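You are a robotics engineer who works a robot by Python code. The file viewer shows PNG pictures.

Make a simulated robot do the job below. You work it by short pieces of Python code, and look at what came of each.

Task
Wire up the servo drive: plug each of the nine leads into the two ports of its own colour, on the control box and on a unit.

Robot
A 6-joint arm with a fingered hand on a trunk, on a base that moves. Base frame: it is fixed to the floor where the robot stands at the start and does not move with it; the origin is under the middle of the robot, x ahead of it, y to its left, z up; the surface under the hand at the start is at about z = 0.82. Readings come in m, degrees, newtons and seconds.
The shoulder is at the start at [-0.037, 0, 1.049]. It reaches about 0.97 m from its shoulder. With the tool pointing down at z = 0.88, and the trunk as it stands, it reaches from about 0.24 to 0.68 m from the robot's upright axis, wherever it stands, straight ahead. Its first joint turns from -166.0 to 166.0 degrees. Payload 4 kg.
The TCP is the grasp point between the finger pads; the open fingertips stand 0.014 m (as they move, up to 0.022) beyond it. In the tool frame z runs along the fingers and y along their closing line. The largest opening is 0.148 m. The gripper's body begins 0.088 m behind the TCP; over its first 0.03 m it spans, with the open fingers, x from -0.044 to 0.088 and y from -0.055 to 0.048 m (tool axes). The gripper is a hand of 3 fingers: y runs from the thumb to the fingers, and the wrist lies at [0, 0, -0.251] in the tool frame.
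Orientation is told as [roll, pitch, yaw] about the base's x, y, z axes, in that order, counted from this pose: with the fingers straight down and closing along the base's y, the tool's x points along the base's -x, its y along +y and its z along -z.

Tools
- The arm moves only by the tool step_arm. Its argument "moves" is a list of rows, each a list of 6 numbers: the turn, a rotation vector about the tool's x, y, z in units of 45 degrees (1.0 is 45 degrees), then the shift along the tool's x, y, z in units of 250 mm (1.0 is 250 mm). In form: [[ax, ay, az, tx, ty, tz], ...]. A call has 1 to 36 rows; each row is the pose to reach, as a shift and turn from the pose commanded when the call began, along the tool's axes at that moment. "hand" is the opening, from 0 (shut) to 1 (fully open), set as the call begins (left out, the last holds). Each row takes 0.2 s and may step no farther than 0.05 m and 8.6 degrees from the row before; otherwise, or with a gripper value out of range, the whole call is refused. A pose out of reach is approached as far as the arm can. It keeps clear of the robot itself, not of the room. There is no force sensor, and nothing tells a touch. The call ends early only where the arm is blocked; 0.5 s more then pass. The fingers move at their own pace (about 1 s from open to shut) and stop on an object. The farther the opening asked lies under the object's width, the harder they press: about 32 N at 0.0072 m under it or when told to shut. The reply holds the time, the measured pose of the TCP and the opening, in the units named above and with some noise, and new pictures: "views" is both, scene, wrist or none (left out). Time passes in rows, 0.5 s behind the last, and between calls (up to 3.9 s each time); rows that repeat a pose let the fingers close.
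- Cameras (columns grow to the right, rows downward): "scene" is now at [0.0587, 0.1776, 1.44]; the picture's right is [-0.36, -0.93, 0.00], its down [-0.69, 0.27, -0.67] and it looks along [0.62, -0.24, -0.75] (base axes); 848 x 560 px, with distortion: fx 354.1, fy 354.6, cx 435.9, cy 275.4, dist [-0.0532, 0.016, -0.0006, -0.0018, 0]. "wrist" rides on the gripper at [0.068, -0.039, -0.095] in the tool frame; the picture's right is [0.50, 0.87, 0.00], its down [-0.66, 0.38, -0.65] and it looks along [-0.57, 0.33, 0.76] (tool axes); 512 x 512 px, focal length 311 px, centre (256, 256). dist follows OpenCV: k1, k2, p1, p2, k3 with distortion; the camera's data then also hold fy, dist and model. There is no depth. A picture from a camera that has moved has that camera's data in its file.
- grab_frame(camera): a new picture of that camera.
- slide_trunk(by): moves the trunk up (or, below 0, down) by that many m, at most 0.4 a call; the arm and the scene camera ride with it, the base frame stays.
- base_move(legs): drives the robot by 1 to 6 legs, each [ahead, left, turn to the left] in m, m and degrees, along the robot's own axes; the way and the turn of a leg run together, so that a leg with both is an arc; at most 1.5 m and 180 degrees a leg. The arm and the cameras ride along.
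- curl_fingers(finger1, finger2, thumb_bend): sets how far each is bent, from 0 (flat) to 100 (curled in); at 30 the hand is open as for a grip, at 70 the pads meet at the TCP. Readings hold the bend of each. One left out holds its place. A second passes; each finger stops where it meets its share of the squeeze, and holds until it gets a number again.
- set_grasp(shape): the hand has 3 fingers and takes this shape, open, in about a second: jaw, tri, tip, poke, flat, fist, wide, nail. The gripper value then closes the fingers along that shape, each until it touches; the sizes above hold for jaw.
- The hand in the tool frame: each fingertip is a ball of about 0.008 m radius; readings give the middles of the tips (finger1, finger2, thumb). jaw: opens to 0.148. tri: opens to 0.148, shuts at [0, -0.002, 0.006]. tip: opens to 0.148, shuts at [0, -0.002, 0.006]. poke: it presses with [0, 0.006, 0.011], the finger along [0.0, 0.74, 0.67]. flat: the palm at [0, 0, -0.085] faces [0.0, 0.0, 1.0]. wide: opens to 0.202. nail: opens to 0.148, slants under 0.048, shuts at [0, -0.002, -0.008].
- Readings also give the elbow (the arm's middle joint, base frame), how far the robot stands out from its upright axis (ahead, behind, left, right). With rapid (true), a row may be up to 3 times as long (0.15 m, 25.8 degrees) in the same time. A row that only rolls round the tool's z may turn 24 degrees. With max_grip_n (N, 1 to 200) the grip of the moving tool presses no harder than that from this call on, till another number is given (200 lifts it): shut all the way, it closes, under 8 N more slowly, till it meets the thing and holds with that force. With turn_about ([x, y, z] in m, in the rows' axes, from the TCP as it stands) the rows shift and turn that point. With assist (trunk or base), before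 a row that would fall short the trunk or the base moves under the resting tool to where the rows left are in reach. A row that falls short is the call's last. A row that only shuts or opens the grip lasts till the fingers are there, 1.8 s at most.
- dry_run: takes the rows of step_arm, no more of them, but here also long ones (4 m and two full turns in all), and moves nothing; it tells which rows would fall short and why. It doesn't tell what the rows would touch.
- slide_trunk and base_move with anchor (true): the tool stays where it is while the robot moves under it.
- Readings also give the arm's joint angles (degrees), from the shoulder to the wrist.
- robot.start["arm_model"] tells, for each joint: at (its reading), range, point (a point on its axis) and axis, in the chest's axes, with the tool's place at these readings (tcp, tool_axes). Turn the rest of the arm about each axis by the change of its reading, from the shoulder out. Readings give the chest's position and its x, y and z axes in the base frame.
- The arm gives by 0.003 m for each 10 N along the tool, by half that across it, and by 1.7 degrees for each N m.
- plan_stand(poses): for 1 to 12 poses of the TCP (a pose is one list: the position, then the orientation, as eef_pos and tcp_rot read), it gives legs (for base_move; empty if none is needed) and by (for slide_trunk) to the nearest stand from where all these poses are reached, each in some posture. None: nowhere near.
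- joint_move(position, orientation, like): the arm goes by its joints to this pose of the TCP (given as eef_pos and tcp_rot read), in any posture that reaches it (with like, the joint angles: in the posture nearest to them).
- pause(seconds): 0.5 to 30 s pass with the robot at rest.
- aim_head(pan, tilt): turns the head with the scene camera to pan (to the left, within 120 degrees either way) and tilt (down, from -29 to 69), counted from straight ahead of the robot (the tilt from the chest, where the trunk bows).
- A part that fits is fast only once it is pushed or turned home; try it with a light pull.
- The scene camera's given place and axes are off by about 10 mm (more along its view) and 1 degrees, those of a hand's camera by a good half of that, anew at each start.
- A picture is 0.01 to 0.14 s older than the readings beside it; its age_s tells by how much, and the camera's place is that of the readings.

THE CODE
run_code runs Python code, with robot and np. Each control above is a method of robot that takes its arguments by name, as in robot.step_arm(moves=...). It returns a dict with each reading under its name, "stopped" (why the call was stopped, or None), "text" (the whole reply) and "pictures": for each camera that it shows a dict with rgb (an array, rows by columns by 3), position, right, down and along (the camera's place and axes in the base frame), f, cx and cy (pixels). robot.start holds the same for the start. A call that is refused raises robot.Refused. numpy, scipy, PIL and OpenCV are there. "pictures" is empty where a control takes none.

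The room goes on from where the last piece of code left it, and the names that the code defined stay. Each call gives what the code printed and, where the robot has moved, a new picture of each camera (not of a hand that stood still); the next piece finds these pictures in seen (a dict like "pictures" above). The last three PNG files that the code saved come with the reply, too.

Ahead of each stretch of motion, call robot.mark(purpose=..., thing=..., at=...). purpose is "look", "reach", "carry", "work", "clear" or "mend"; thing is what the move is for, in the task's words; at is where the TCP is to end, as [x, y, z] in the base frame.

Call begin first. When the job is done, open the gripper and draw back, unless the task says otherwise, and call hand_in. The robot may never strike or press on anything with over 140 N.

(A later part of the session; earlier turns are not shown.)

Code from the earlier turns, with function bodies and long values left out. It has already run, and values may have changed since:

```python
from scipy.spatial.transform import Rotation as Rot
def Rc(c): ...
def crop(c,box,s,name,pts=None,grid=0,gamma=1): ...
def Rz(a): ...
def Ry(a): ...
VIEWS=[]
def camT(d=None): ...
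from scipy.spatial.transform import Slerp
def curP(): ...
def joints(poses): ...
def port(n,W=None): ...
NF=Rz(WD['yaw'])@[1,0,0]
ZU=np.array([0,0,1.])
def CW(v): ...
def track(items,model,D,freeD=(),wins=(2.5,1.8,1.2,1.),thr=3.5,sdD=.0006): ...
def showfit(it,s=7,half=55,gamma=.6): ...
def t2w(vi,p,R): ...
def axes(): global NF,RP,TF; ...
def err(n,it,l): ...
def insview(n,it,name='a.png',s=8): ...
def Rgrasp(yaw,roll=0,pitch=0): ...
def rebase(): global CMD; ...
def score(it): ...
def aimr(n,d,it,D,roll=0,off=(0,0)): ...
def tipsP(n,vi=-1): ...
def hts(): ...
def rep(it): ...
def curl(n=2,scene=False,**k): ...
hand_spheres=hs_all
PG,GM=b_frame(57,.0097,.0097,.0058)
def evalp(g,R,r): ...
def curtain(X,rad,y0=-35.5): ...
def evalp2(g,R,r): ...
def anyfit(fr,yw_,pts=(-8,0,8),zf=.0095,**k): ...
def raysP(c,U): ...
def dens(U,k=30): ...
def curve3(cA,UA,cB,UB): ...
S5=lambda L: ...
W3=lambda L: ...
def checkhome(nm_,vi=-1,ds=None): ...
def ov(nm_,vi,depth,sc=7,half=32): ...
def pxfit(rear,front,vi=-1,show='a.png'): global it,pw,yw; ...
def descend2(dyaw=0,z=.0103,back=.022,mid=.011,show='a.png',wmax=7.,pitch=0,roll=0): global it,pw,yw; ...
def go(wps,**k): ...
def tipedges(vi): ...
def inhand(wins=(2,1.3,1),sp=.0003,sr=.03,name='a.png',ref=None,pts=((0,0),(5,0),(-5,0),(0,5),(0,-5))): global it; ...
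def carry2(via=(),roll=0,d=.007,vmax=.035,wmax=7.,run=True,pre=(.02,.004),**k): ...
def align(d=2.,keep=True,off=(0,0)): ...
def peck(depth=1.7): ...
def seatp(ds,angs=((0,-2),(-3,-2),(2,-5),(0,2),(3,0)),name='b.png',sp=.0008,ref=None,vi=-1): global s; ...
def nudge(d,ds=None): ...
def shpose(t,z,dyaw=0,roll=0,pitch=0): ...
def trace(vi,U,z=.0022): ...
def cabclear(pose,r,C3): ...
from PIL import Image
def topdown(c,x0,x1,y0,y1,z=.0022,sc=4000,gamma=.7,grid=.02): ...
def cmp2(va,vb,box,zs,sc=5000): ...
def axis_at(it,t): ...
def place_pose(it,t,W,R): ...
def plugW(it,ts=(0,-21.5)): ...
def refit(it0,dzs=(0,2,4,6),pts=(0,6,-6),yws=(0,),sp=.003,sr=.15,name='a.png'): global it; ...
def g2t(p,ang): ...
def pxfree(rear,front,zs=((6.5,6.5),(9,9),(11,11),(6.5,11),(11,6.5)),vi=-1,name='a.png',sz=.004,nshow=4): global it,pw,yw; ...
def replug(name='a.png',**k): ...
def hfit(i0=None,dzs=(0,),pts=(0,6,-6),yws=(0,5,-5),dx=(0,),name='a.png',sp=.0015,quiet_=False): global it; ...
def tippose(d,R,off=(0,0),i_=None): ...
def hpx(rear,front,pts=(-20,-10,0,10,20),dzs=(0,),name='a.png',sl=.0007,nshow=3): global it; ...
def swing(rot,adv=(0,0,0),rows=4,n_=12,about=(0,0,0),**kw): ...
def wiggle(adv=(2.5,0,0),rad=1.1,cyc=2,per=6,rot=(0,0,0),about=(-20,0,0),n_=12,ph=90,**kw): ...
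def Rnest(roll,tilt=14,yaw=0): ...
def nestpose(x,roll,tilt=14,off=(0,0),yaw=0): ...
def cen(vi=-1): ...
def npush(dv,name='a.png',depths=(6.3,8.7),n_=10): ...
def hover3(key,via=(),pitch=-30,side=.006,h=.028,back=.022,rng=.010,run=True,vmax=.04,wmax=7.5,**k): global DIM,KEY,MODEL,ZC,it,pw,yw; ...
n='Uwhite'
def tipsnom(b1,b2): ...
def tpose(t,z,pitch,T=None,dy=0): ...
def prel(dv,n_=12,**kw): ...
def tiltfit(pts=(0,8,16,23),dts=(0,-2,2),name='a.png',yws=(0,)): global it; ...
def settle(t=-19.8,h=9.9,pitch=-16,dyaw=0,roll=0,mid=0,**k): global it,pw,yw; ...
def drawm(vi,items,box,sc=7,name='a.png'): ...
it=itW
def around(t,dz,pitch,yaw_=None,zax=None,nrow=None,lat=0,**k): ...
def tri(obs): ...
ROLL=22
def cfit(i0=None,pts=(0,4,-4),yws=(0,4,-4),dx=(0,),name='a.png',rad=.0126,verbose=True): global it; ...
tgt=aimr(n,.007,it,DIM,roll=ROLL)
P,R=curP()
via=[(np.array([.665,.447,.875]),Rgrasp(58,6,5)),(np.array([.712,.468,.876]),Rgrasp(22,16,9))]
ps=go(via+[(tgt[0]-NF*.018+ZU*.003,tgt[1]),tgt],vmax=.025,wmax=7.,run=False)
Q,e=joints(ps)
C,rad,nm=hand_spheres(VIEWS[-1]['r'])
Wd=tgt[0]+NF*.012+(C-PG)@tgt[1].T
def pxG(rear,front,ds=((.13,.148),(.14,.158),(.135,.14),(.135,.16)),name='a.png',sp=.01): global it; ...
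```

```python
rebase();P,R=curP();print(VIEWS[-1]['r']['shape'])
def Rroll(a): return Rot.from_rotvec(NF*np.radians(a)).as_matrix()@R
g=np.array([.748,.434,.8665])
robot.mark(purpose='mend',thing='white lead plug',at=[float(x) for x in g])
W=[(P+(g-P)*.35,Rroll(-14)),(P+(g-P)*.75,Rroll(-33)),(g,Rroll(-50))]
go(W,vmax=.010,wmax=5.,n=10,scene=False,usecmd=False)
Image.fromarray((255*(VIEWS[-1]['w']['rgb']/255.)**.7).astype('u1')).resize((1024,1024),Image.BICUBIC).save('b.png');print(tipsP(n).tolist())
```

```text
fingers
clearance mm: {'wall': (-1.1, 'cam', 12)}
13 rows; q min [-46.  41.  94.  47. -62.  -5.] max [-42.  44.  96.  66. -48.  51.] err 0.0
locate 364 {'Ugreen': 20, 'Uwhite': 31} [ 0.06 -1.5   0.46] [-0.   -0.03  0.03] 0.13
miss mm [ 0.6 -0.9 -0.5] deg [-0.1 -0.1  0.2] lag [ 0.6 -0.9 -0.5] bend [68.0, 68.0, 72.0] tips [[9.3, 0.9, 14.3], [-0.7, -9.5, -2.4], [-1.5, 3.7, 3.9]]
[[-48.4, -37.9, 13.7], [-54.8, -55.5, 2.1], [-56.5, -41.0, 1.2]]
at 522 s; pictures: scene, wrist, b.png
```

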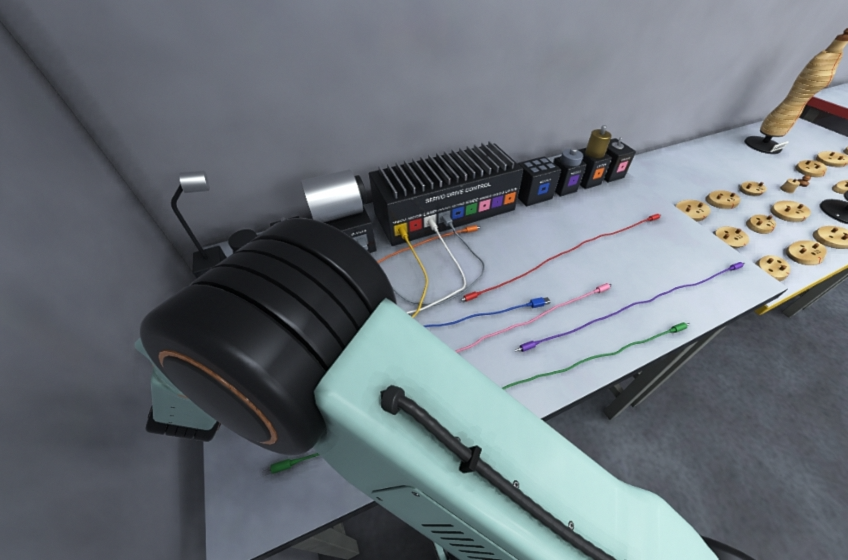

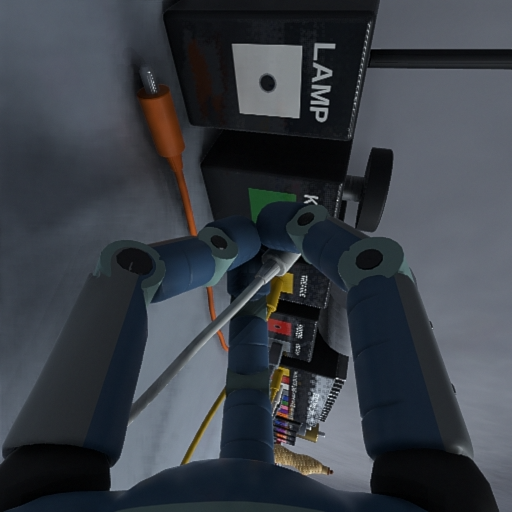

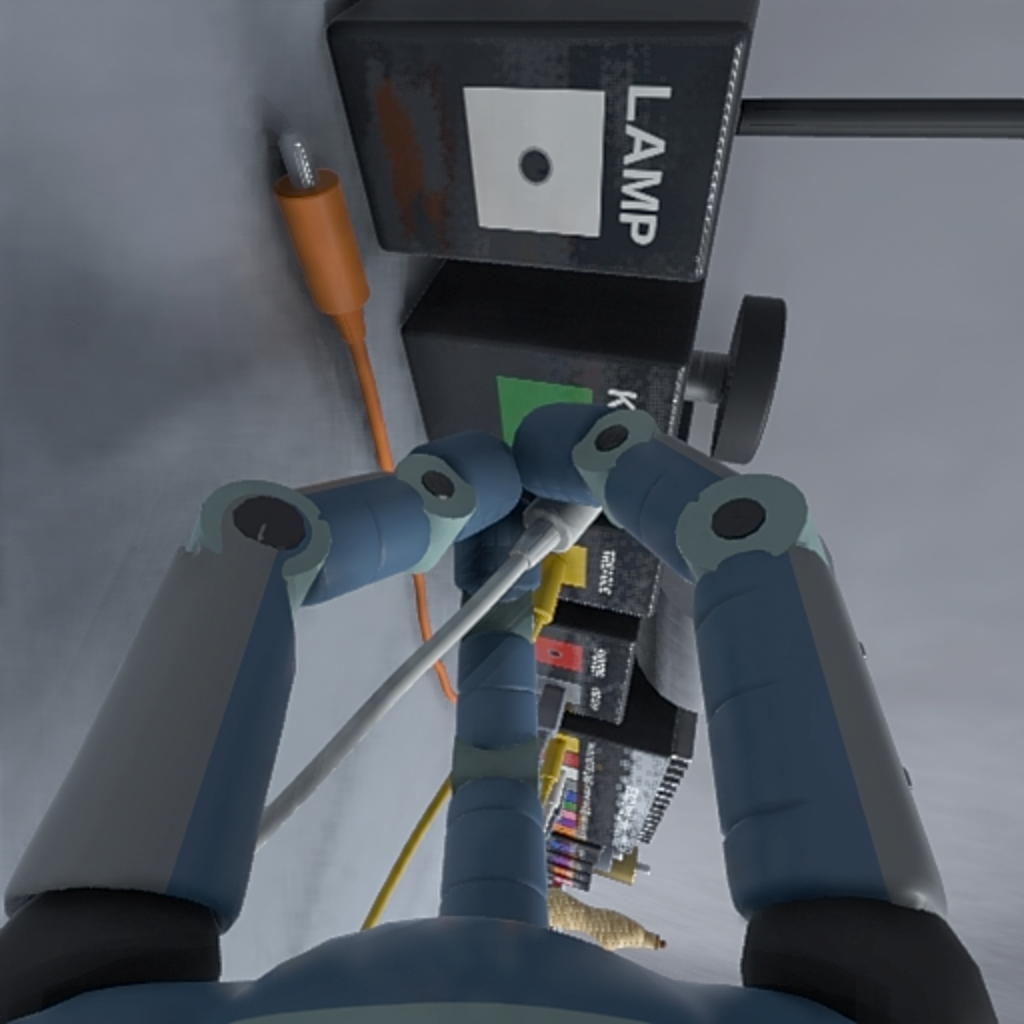

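```python
def vfit(rear,front,fingers=(0,1),name='a.png',rad=.0145):
    global it
    vi=len(VIEWS)-1;ct=camT();o=ct['position'];RC=Rc(ct);B=[];T=np.array(VIEWS[vi]['r']['fingertips'])[list(fingers)]
    ray=lambda u:RC@np.array([(u[0]-256)/ct['f'],(u[1]-256)/ct['f'],1])
    for a,b in((.13,.148),(.14,.158),(.135,.145),(.135,.16),(.14,.15)):
        A,F=o+ray(rear)*a,o+ray(front)*b;d=GM@(F-A);R=GM.T@Rz(np.degrees(np.arctan2(d[1],d[0])))@Ry(-np.degrees(np.arctan2(d[2],np.hypot(d[0],d[1]))));F=A+R[:,0]*DIM['L']
        def pr(q,S,R=R,F=F):
            u=(T-q)@S;u[:,0]-=np.clip(u[:,0],-.0199,-.0065);return np.r_[(np.linalg.norm(u,axis=1)-rad)/.0005,(q-F)/.02,Rot.from_matrix(R.T@S).as_rotvec()/[.02,.6,.6]]
        i=dict(vi=vi,p=F,R=R,prior=pr);track([i],MODEL,DIM,wins=(3,2,1.3,1));i['sc']=score(i);B.append(i)
    B.sort(key=lambda b:-b['sc'])
    for b in B: rep(b)
    it=B[0];err(n,it,DIM['l']);showfit(it,s=7,half=60).save(name)
vfit((273.5,263),(302,236))
```

```text
364 G [ 11.1 -23.5   3. ] [-10.1  35.2 -50. ] n 39 sc 33 med 0.12 f1,f2,th in plug [[-22.7, 14.5, 0.3], [-11.8, 2.6, -14.7], [-24.2, 10.6, -14.3]]
364 G [ 10.4 -23.5   3.1] [-10.9  35.1 -50.9] n 38 sc 31 med 0.09 f1,f2,th in plug [[-22.5, 14.7, 0.7], [-11.5, 3.0, -14.5], [-23.9, 10.8, -14.0]]
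364 G [ 12.1 -24.    2.9] [ -9.3  33.2 -47.8] n 34 sc 30 med 0.05 f1,f2,th in plug [[-23.3, 14.7, 0.8], [-13.3, 2.7, -14.8], [-25.4, 10.9, -13.8]]
364 G [ 23.9 -15.9   8. ] [ 0.1 10.8 -8.1] n 25 sc 18 med 0.23 f1,f2,th in plug [[-17.7, 14.6, 3.0], [-22.8, 2.8, -14.9], [-26.6, 15.8, -9.3]]
364 G [ 23.9 -16.1   8.2] [ 0.1 10.3 -8.8] n 24 sc 17 med 0.26 f1,f2,th in plug [[-17.8, 14.6, 3.0], [-23.0, 2.8, -14.9], [-26.9, 15.7, -9.3]]
tip vs Uwhite (in, left, up) mm [-39.61 -71.34  15.  ] angles [-17.9   5.3 -51.6]
at 522 s; pictures: a.png
```

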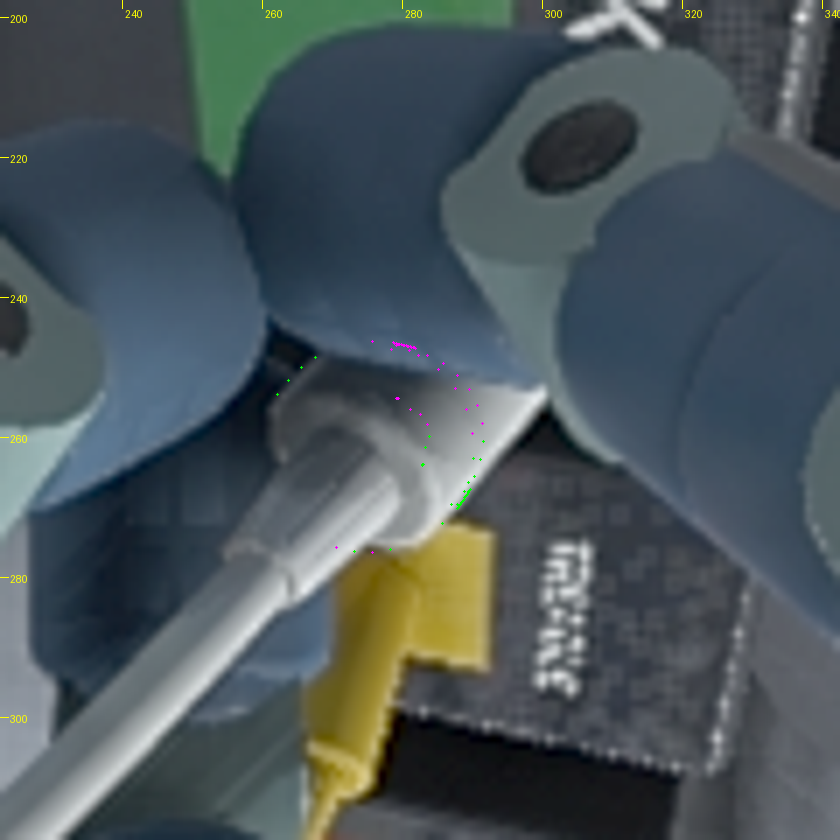

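```python
curl(finger1=63.6,finger2=66.6,thumb_bend=68.6,n=10)
crop(CW(VIEWS[-1]),(150,160,340,340),5,None,gamma=.6,grid=20).save('a.png');print(tipsP(n).tolist())
```

```text
locate 365 {'Ugreen': 23, 'Uwhite': 31} [ 0.04 -1.61  0.55] [ 0.01 -0.05  0.04] 0.16
bend [63.0, 66.0, 68.0] tips [[14.6, 0.7, 21.0], [-0.8, -12.5, -2.7], [-0.3, 10.5, -0.5]] lag [ 0.6 -1.  -0.3]
[[-44.8, -34.8, 20.9], [-54.9, -58.5, 3.5], [-54.2, -37.1, -5.2]]
at 523 s; pictures: scene, wrist, a.png
```

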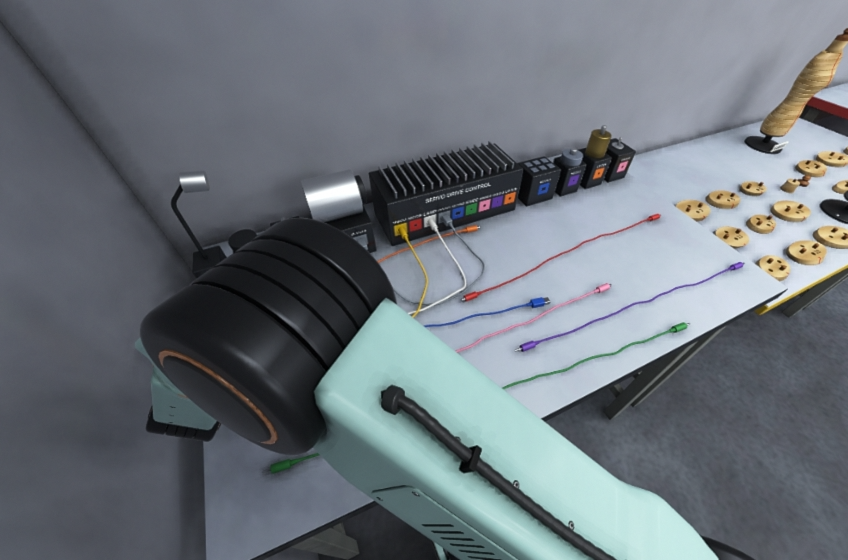

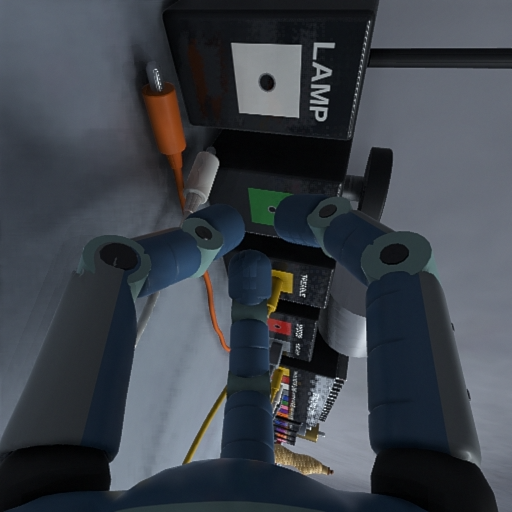

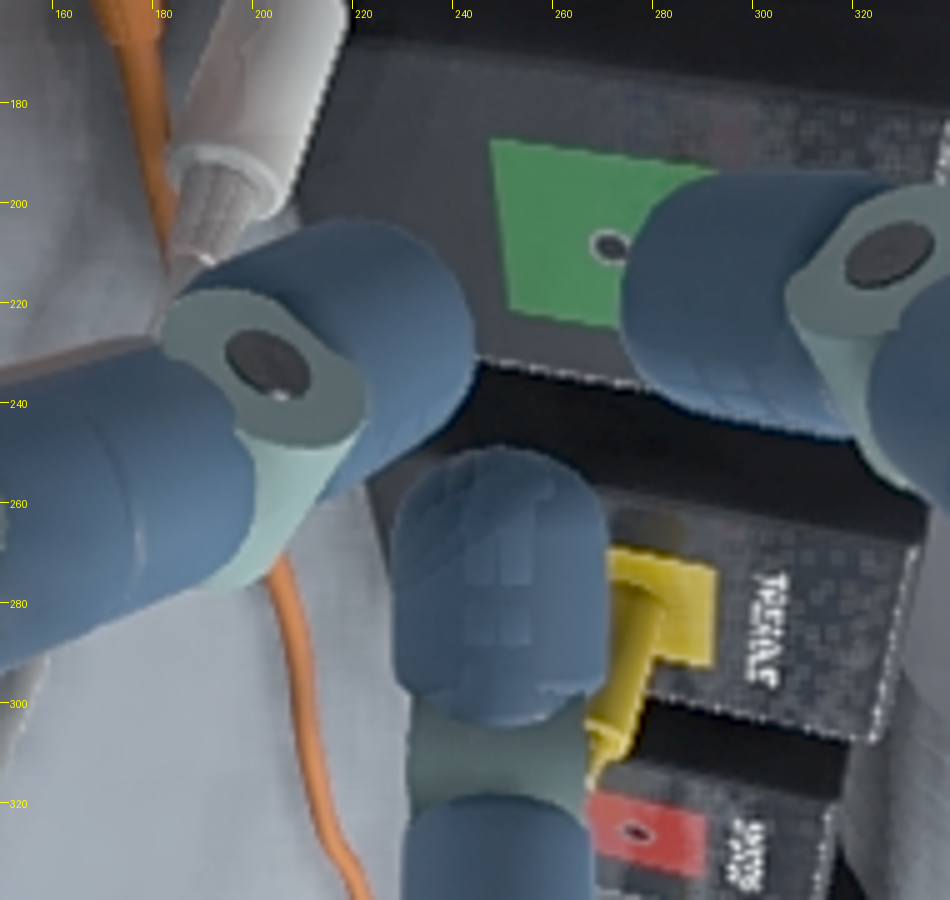

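```python
pxfree((195.5,196),(208,161),zs=((6.5,6.5),(8,6.5),(10,7),(11,11),(9,9)),sz=.006)
print(((t2w(it['vi'],it['p'],it['R'])[0]-port(n))@RP*1000).round(1))
topdown(CW(VIEWS[-1]),.70,.82,.36,.52,z=.0022,sc=5000).save('b.png')
```

```text
61 0.14 axis [[797.1, 441.8, 11.3], [771.8, 436.3, 13.3]] [-0.1  4.4 12.4] tips h [66.  48.5 39.8]
60 0.15 axis [[795.4, 442.4, 11.9], [769.8, 439.1, 15.0]] [-0.2  6.8  7.3] tips h [66.  48.5 39.8]
58 0.14 axis [[794.9, 443.7, 12.7], [770.0, 436.1, 13.4]] [-0.1  1.6 17. ] tips h [66.  48.5 39.8]
48 0.17 axis [[799.0, 441.3, 10.6], [774.5, 432.4, 11.1]] [-0.  1. 20.] tips h [66.  48.5 39.8]
365 G [ 40.8  23.3 -37.1] [29.9 12.  13. ] n 70 sc 61 med 0.14 f1,f2,th in plug [[-42.1, 11.2, 51.7], [-54.7, -10.4, 33.1], [-49.6, 10.6, 24.8]]
[ -5.4 -39.5 -33.8]
at 523 s; pictures: a.png, b.png
```

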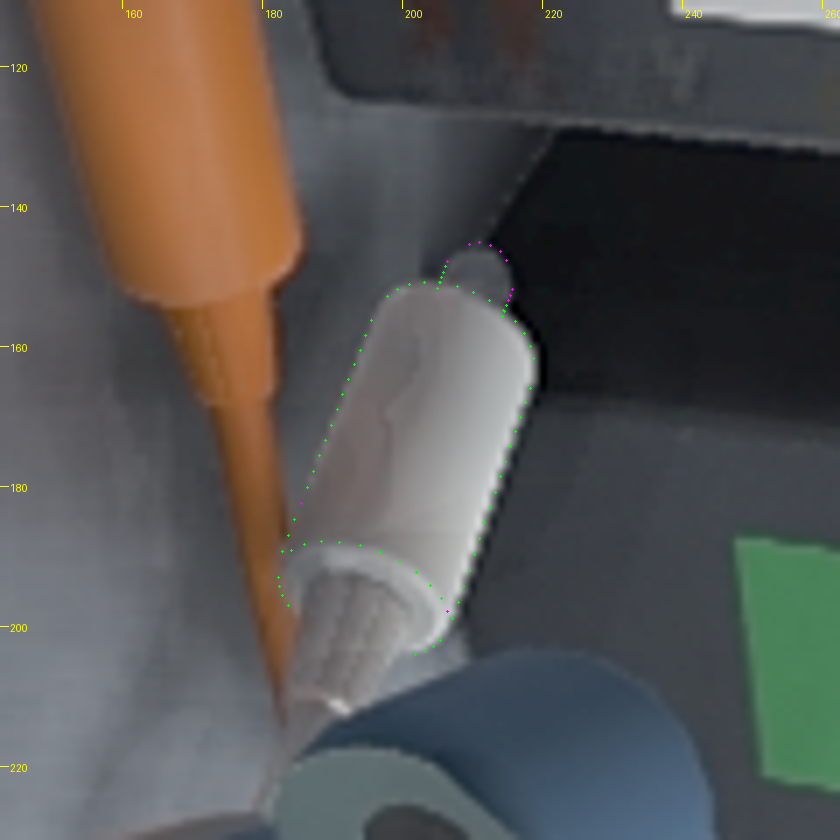

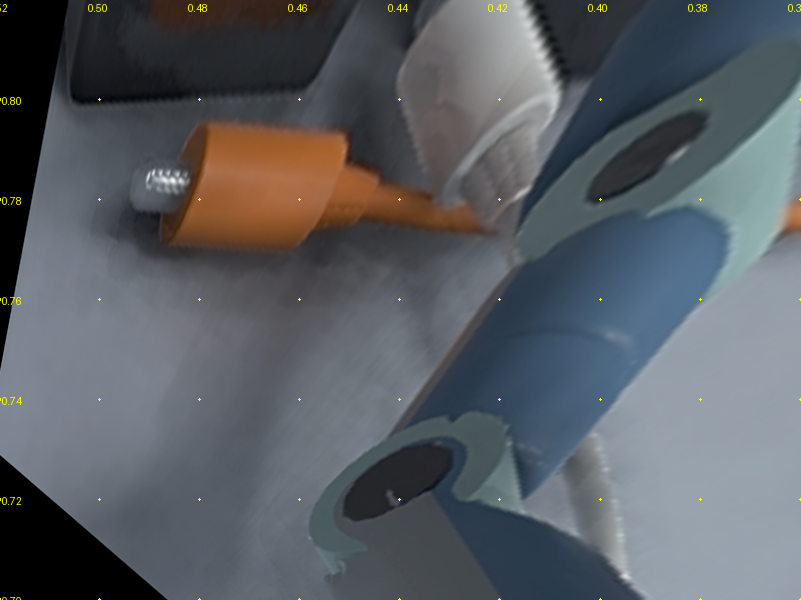

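```python
itF=it
robot.mark(purpose='mend',thing='white lead',at=[.727,.426,.832])
curl(finger1=62,finger2=70.3,thumb_bend=70.3)
rebase();P,R=curP();g=np.array([.722,.426,.846]);R1=Rgrasp(14,0,-8)
go([((P+g)/2+[0,-.002,.005],Slerp([0,1],Rot.from_matrix([R,R1]))(.6).as_matrix()),(g,R1)],vmax=.012,wmax=6.5,n=10,scene=False,usecmd=False,allow=-.0025)
Image.fromarray((255*(VIEWS[-1]['w']['rgb']/255.)**.7).astype('u1')).resize((1024,1024),Image.BICUBIC).save('a.png')
topdown(CW(VIEWS[-1]),.62,.81,.34,.52,z=.004,sc=5000).save('b.png');print(hts())
```

```text
locate 366 {'Ugreen': 21, 'Uwhite': 31} [ 0.08 -1.62  0.51] [ 0.01 -0.04  0.03] 0.14
bend [62.0, 69.0, 70.0] tips [[15.1, 0.4, 22.7], [1.4, -8.0, -0.2], [1.4, 7.3, 0.9]] lag [ 0.6 -1.1 -0.3]
clearance mm: {'wall': (1.7, 'cam', 0)}
8 rows; q min [-46.  31.  95.  62. -61.  -4.] max [-37.  43. 104.  66. -24.  10.] err 0.0
locate 367 {'Ugreen': 27, 'Uwhite': 28} [ 0.96 -0.01  0.19] [ 0.04 -0.03  0.04] 0.09
miss mm [ 0.  -0.4 -0.1] deg [-0.1  0.3  0. ] lag [ 0.  -0.4 -0.1] bend [62.0, 69.0, 70.0] tips [[15.1, 0.4, 22.7], [1.4, -8.0, -0.2], [1.4, 7.3, 0.9]]
[45.2 24.5 25.6]
at 526 s; pictures: scene, wrist, a.png, b.png
```

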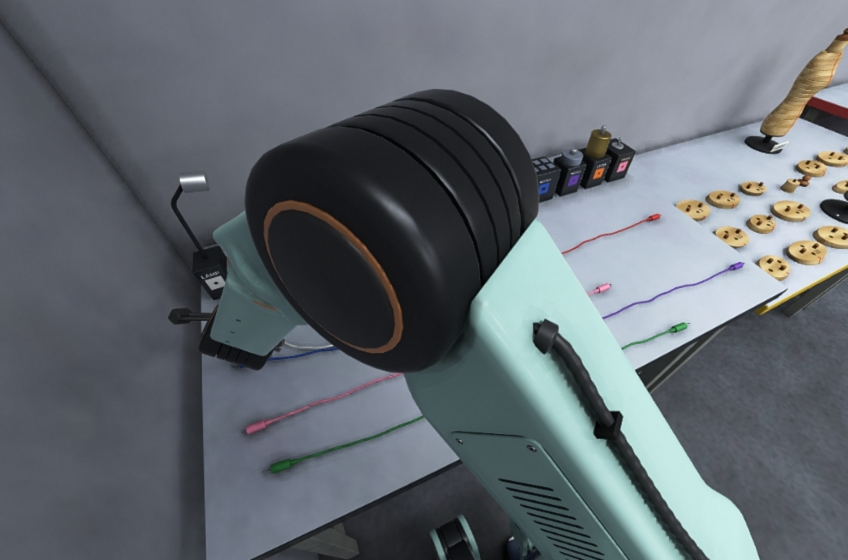

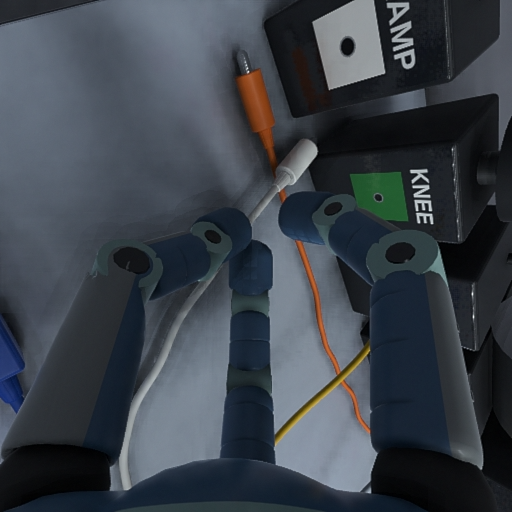

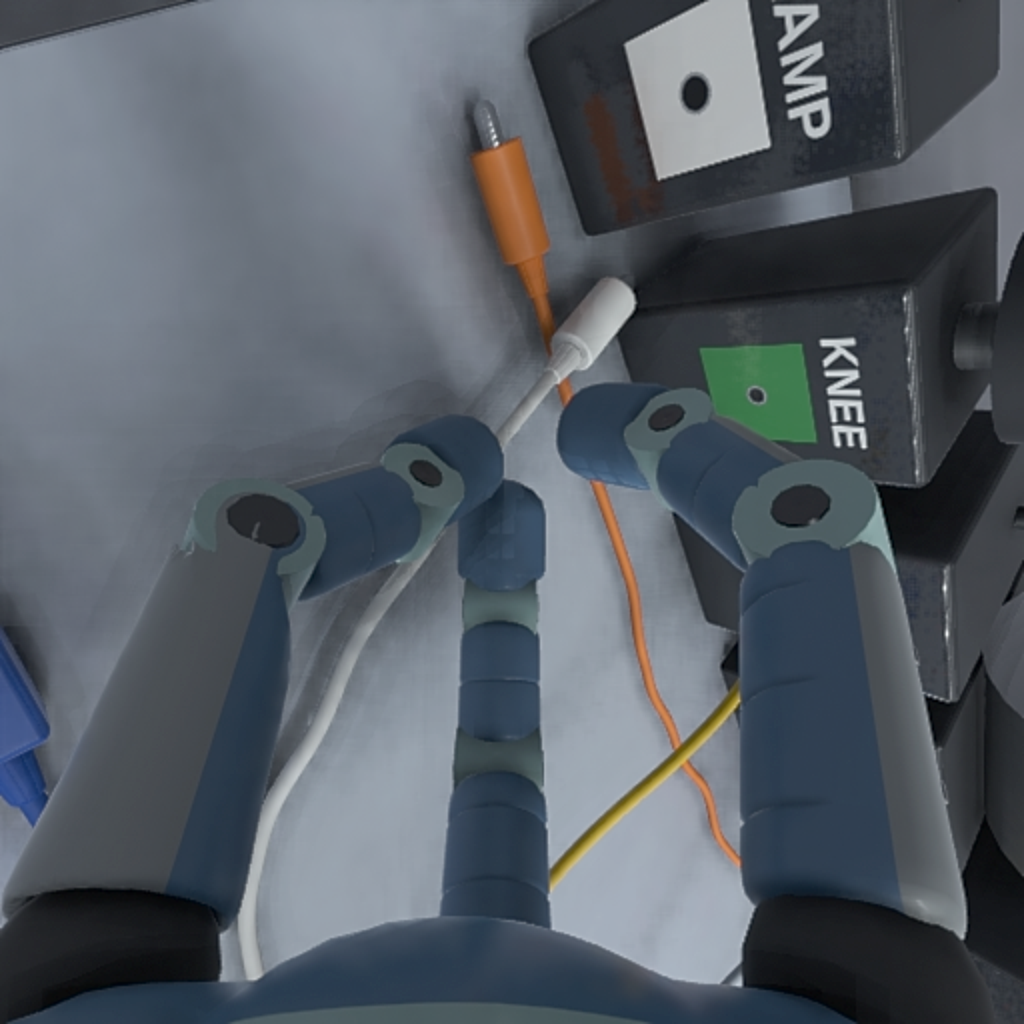

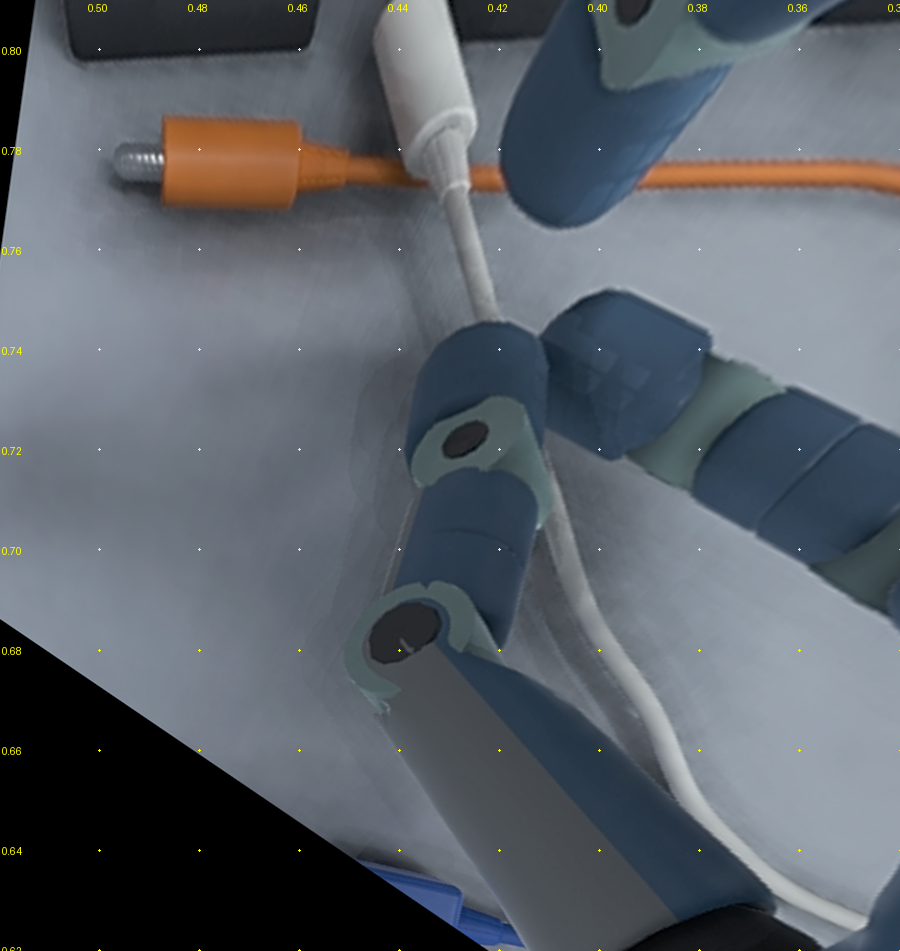

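```python
c1,c2=CW(VIEWS[367]),CW(VIEWS[365])
def ray3(c,u):
    a=(np.array(u,float)-[c['cx'],c['cy']])/c['f'];return np.array(c['position']),np.array(c['right'])*a[0]+np.array(c['down'])*a[1]+np.array(c['along'])
o2,d2a=ray3(c2,(157,296));_,d2b=ray3(c2,(140,335));nn=np.cross(d2a,d2b)
for u in[(252,222),(205,281),(190,302)]:
    o,d=ray3(c1,u);print(u,(o+d*((o2-o)@nn)/(d@nn)).round(4))
rebase();P,R=curP();print(P)
```

```text
(252, 222) [0.74   0.4258 0.8358]
(205, 281) [0.7039 0.4151 0.8346]
(190, 302) [0.6931 0.4107 0.8335]
[0.7221 0.4256 0.8459]
at 526 s; pictures: none, as the robot has not moved
```

```python
a=np.array([.7228,.4208,0]);z=lambda h:np.array([0,0,.821+h/1000]);R=Rgrasp(16,0,-8)
b=a+[-.042,-.018,0]
go([(a+z(24),R),(a+z(16),R),(a+z(9.2),R)],vmax=.006,n=6,scene=False,usecmd=False);print(hts())
Image.fromarray((255*(VIEWS[-1]['w']['rgb']/255.)**.7).astype('u1')).resize((1024,1024),Image.BICUBIC).save('a.png')
```

```text
clearance mm: {'table': (0.8, 'f2tip', 5)}
6 rows; q min [-37.  30. 104.  53. -24.  10.] max [-36.  32. 105.  61. -23.  17.] err 0.0
locate 368 {'Ugreen': 35, 'Uwhite': 17} [1.14 0.93 0.51] [ 0.04 -0.01 -0.  ] 0.11
miss mm [-0.6  1.4 -1. ] deg [ 0.2  0.1 -0.2] lag [-0.6  1.4 -1. ] bend [62.0, 69.0, 70.0] tips [[15.1, 0.4, 22.7], [0.3, -8.0, -0.2], [1.4, 7.3, 0.9]]
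[28.6  7.9  8.9]
at 527 s; pictures: scene, wrist, a.png
```

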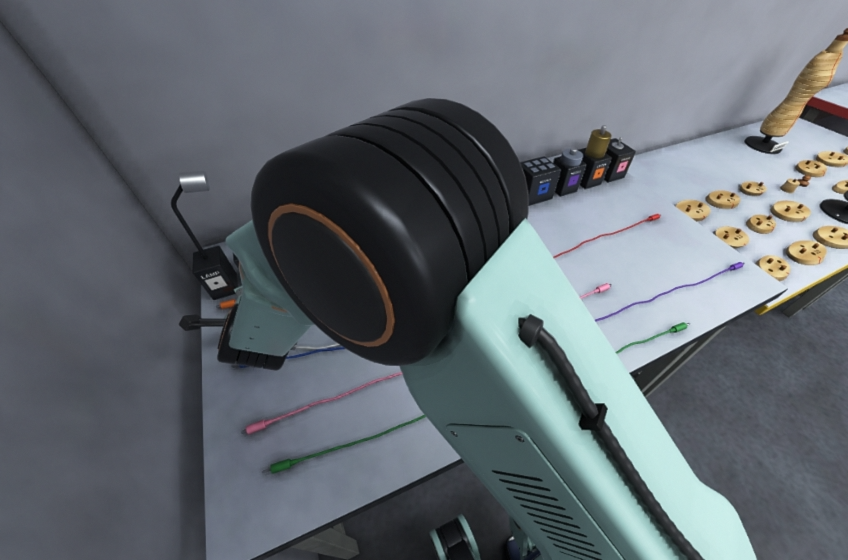

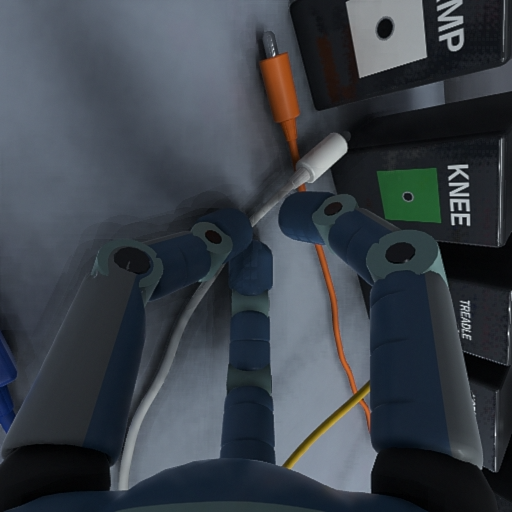

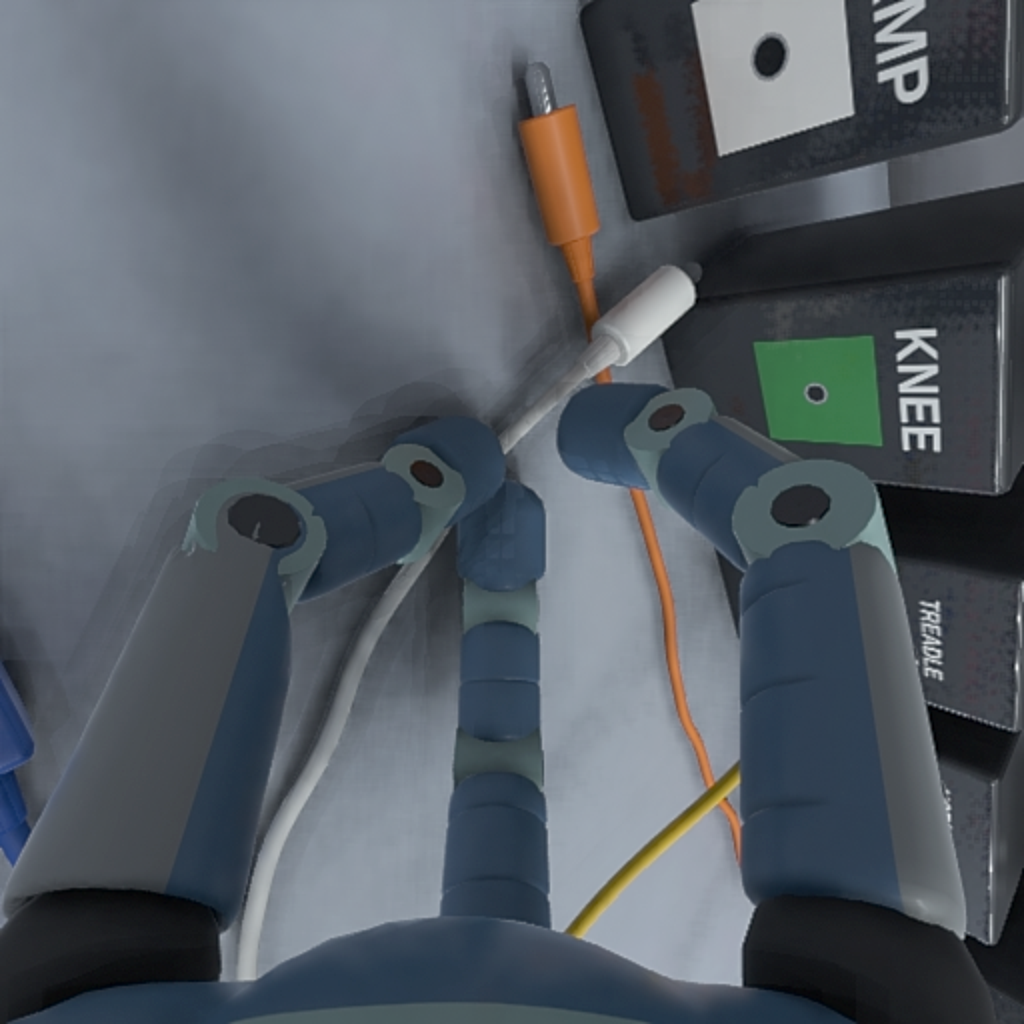

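```python
rebase();P,R=curP();d=np.array([-.042,-.018,.0003]);R1=Rgrasp(22,0,-8)
go([(P+d*.5,Rgrasp(19,0,-8)),(P+d,R1),(P+d+[0,0,.006],R1),(P+d+[.004,.002,.016],R1)],vmax=.009,n=10,scene=False,usecmd=False);print(hts())
Image.fromarray((255*(VIEWS[-1]['w']['rgb']/255.)**.7).astype('u1')).resize((1024,1024),Image.BICUBIC).save('a.png')
```

```text
clearance mm: {'table': (-0.1, 'f2tip', 0)}
10 rows; q min [-36.  26. 105.  33. -25.  18.] max [-35.  32. 115.  52. -23.  32.] err 0.0
locate 369 {'Ugreen': 44, 'Uwhite': 18} [0.44 0.22 0.42] [ 0.03 -0.02  0.03] 0.1
miss mm [0.4 0.  1.2] deg [ 0.1 -0.3 -0.2] lag [0.4 0.  1.2] bend [62.0, 69.0, 70.0] tips [[15.1, 0.4, 22.7], [0.3, -8.0, -0.2], [1.4, 7.3, 0.9]]
[46.1 25.4 26.4]
at 530 s; pictures: scene, wrist, a.png
```

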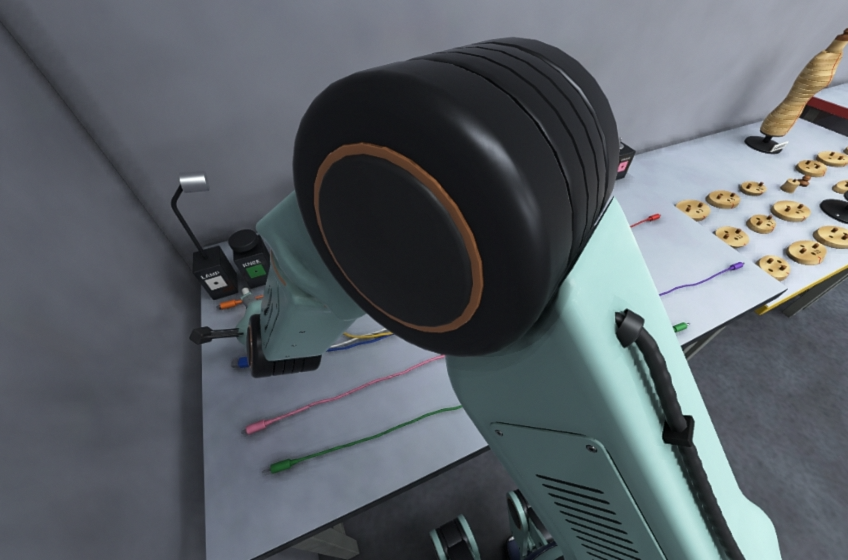

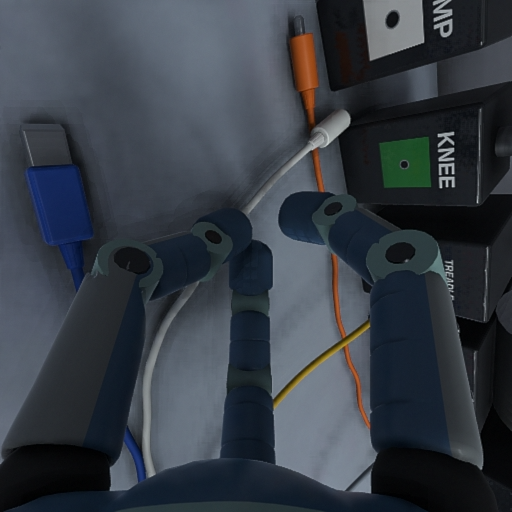

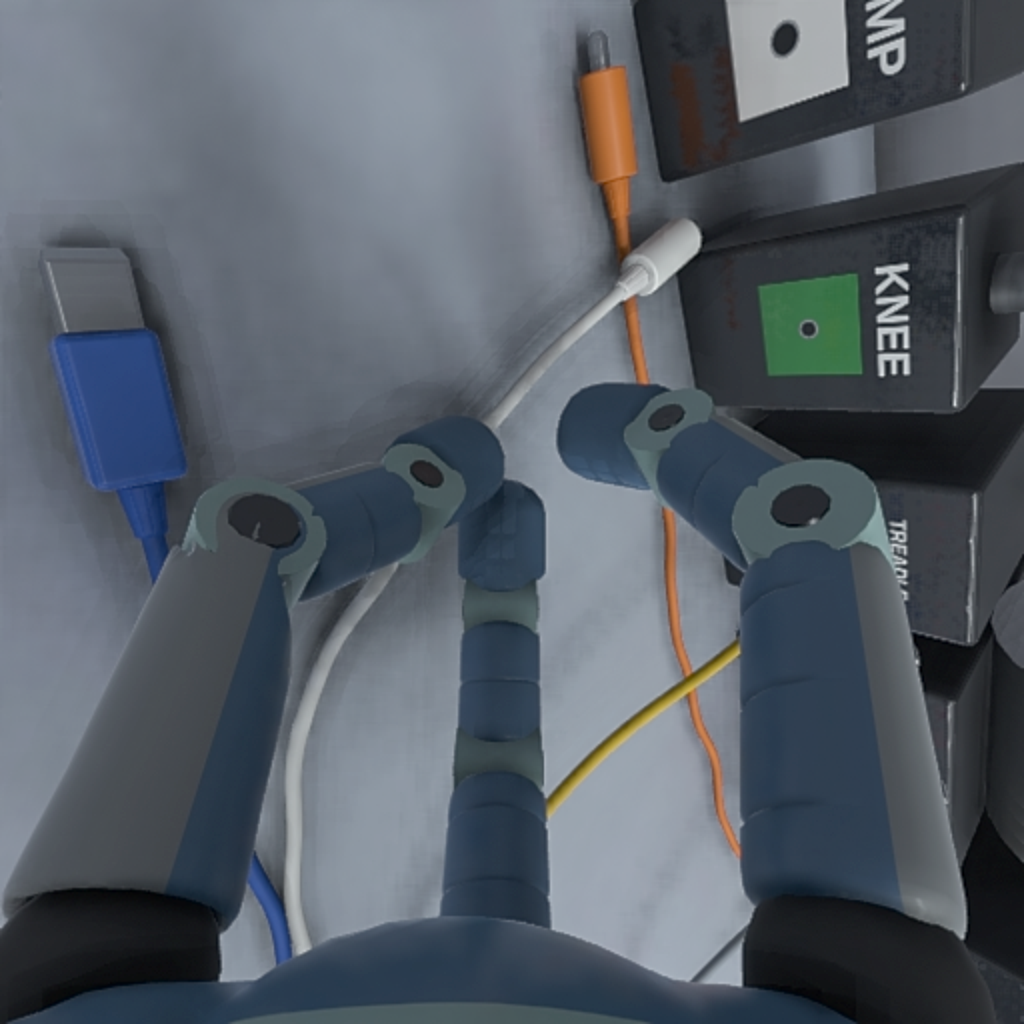

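```python
c1,c2=CW(VIEWS[369]),CW(VIEWS[365])
o2,d2a=ray3(c2,(157,296));_,d2b=ray3(c2,(187,216));nn=np.cross(d2a,d2b)
for u in[(310,147),(285,166),(265,187),(250,208)]:
    o,d=ray3(c1,u);print(u,(o+d*((o2-o)@nn)/(d@nn)).round(4))
curl(finger1=62,finger2=65.8,thumb_bend=65.8)
rebase();P,R=curP();R1=Rgrasp(15,0,-8);g=np.array([.741,.4262,.8336])
go([(P+(g-P)*[.6,.6,0]+[0,0,.002],Rgrasp(18,0,-8)),(g+[0,0,.008],R1),(g,R1)],vmax=.015,n=8,scene=False,usecmd=False);print(hts())
crop(CW(VIEWS[-1]),(150,130,350,330),5,None,gamma=.6,grid=20).save('a.png')
```

```text
(310, 147) [0.7589 0.4318 0.8343]
(285, 166) [0.7329 0.4282 0.8371]
(265, 187) [0.7157 0.4225 0.8373]
(250, 208) [0.7041 0.4156 0.8358]
locate 370 {'Ugreen': 44, 'Uwhite': 18} [0.5  0.16 0.46] [ 0.03 -0.02  0.04] 0.11
bend [62.0, 65.0, 65.0] tips [[15.1, 0.4, 22.7], [-0.8, -14.4, -2.2], [-2.2, 14.6, -3.4]] lag [0.6 0.  1.2]
clearance mm: {'table': (1.5, 'thtip', 6)}
7 rows; q min [-35.  26. 101.  38. -23.  10.] max [-35.  33. 114.  60. -21.  28.] err 0.0
locate 371 {'Ugreen': 14, 'Uwhite': 29} [-0.29 -0.54  0.01] [ 0.01 -0.01  0.  ] 0.12
miss mm [ 0.4  0.8 -0.5] deg [0.  0.1 0.3] lag [ 0.4  0.8 -0.5] bend [62.0, 65.0, 65.0] tips [[15.1, 0.4, 22.7], [-1.7, -15.5, -2.8], [-2.2, 14.6, -3.4]]
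[32.4  9.5  9. ]
at 532 s; pictures: scene, wrist, a.png
```

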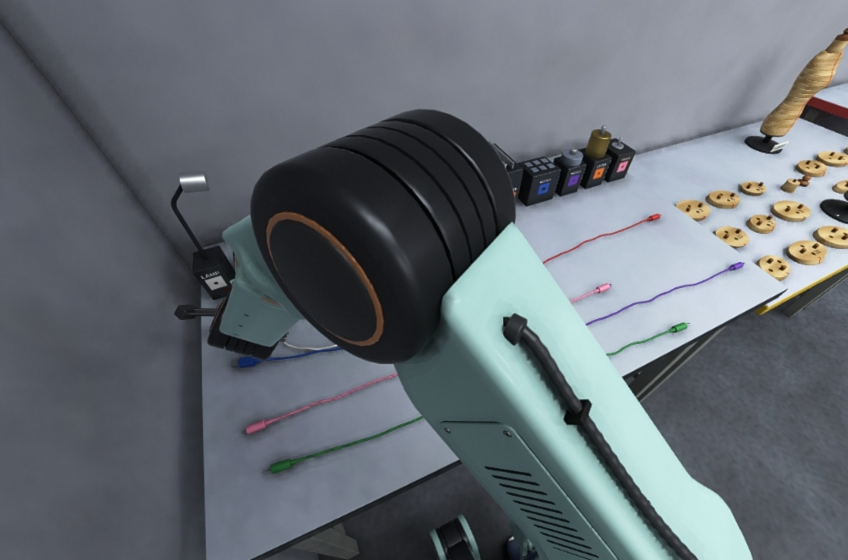

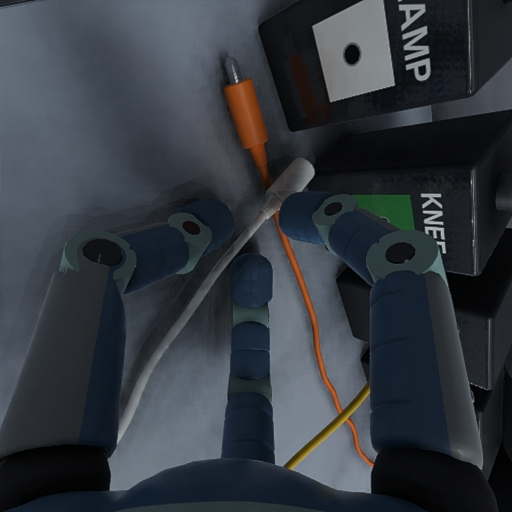

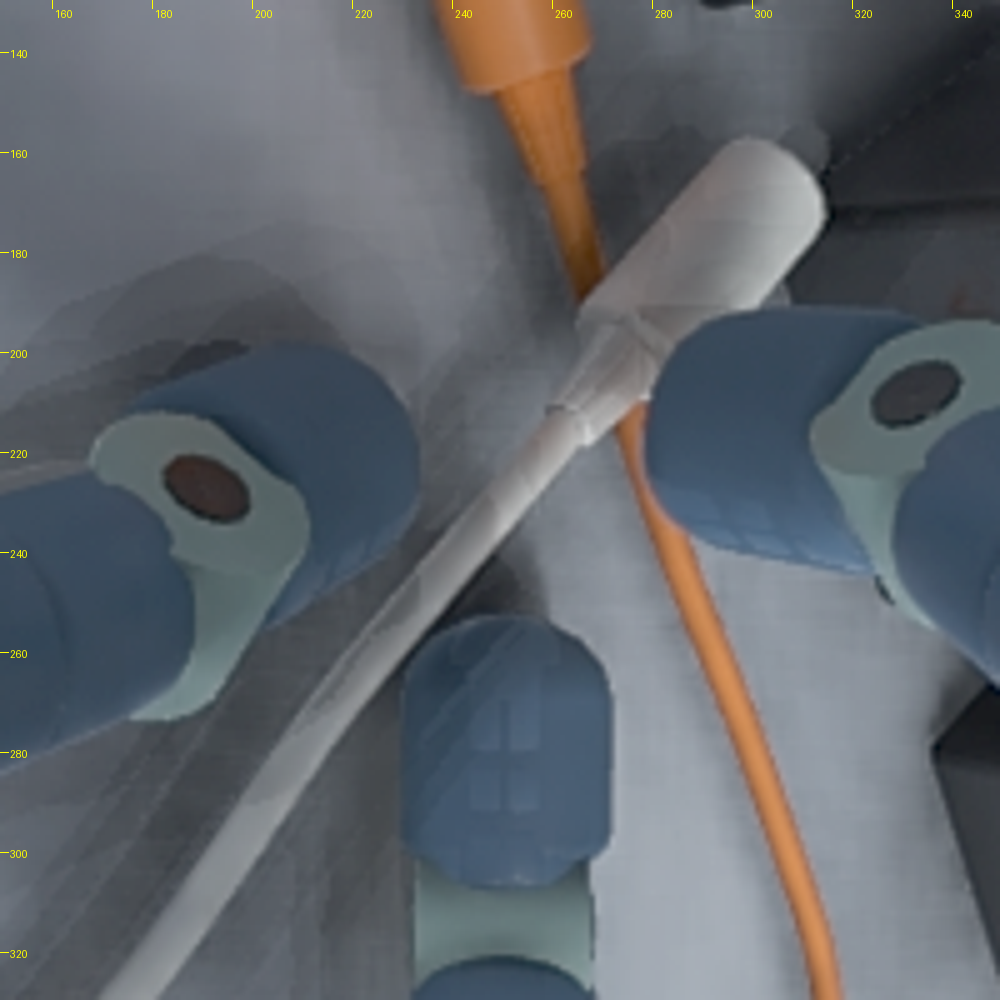

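```python
curl(finger1=70.3,finger2=70.6,thumb_bend=70.3,n=6)
crop(CW(VIEWS[-1]),(150,130,350,330),5,None,gamma=.6,grid=20).save('b.png')
rebase();P,R=curP();d=np.array([-.044,-.016,.001]);R1=Rgrasp(24,0,-8)
go([(P+d*.5+[0,0,.002],Rgrasp(19,0,-8)),(P+d,R1)],vmax=.009,n=8,scene=False,usecmd=False);print(hts())
Image.fromarray((255*(VIEWS[-1]['w']['rgb']/255.)**.7).astype('u1')).resize((1024,1024),Image.BICUBIC).save('a.png')
```

```text
locate 372 {'Ugreen': 31, 'Uwhite': 29} [-0.3  -0.52  0.06] [ 0.01 -0.04  0.02] 0.11
bend [70.0, 68.0, 70.0] tips [[7.2, 0.3, 10.4], [1.3, -10.3, -0.5], [1.9, 7.6, -0.4]] lag [ 0.3  0.9 -0.3]
clearance mm: {'table': (3.9, 'f2tip', 0)}
8 rows; q min [-35.  28. 101.  30. -22.  12.] max [-33.  33. 112.  58. -21.  33.] err 0.0
locate 373 {'Ugreen': 44, 'Uwhite': 19, 'Uyellow': 9} [-0.67  0.31  0.45] [ 0.05 -0.07  0.09] 0.1
miss mm [-0.1 -0.8 -1.4] deg [ 0.  -0.2 -0.1] lag [-0.1 -0.8 -1.4] bend [70.0, 68.0, 70.0] tips [[7.2, 0.3, 10.4], [1.3, -10.3, -0.5], [1.9, 7.6, -0.4]]
[21.2 11.2 11.2]
at 535 s; pictures: scene, wrist, b.png, a.png
```

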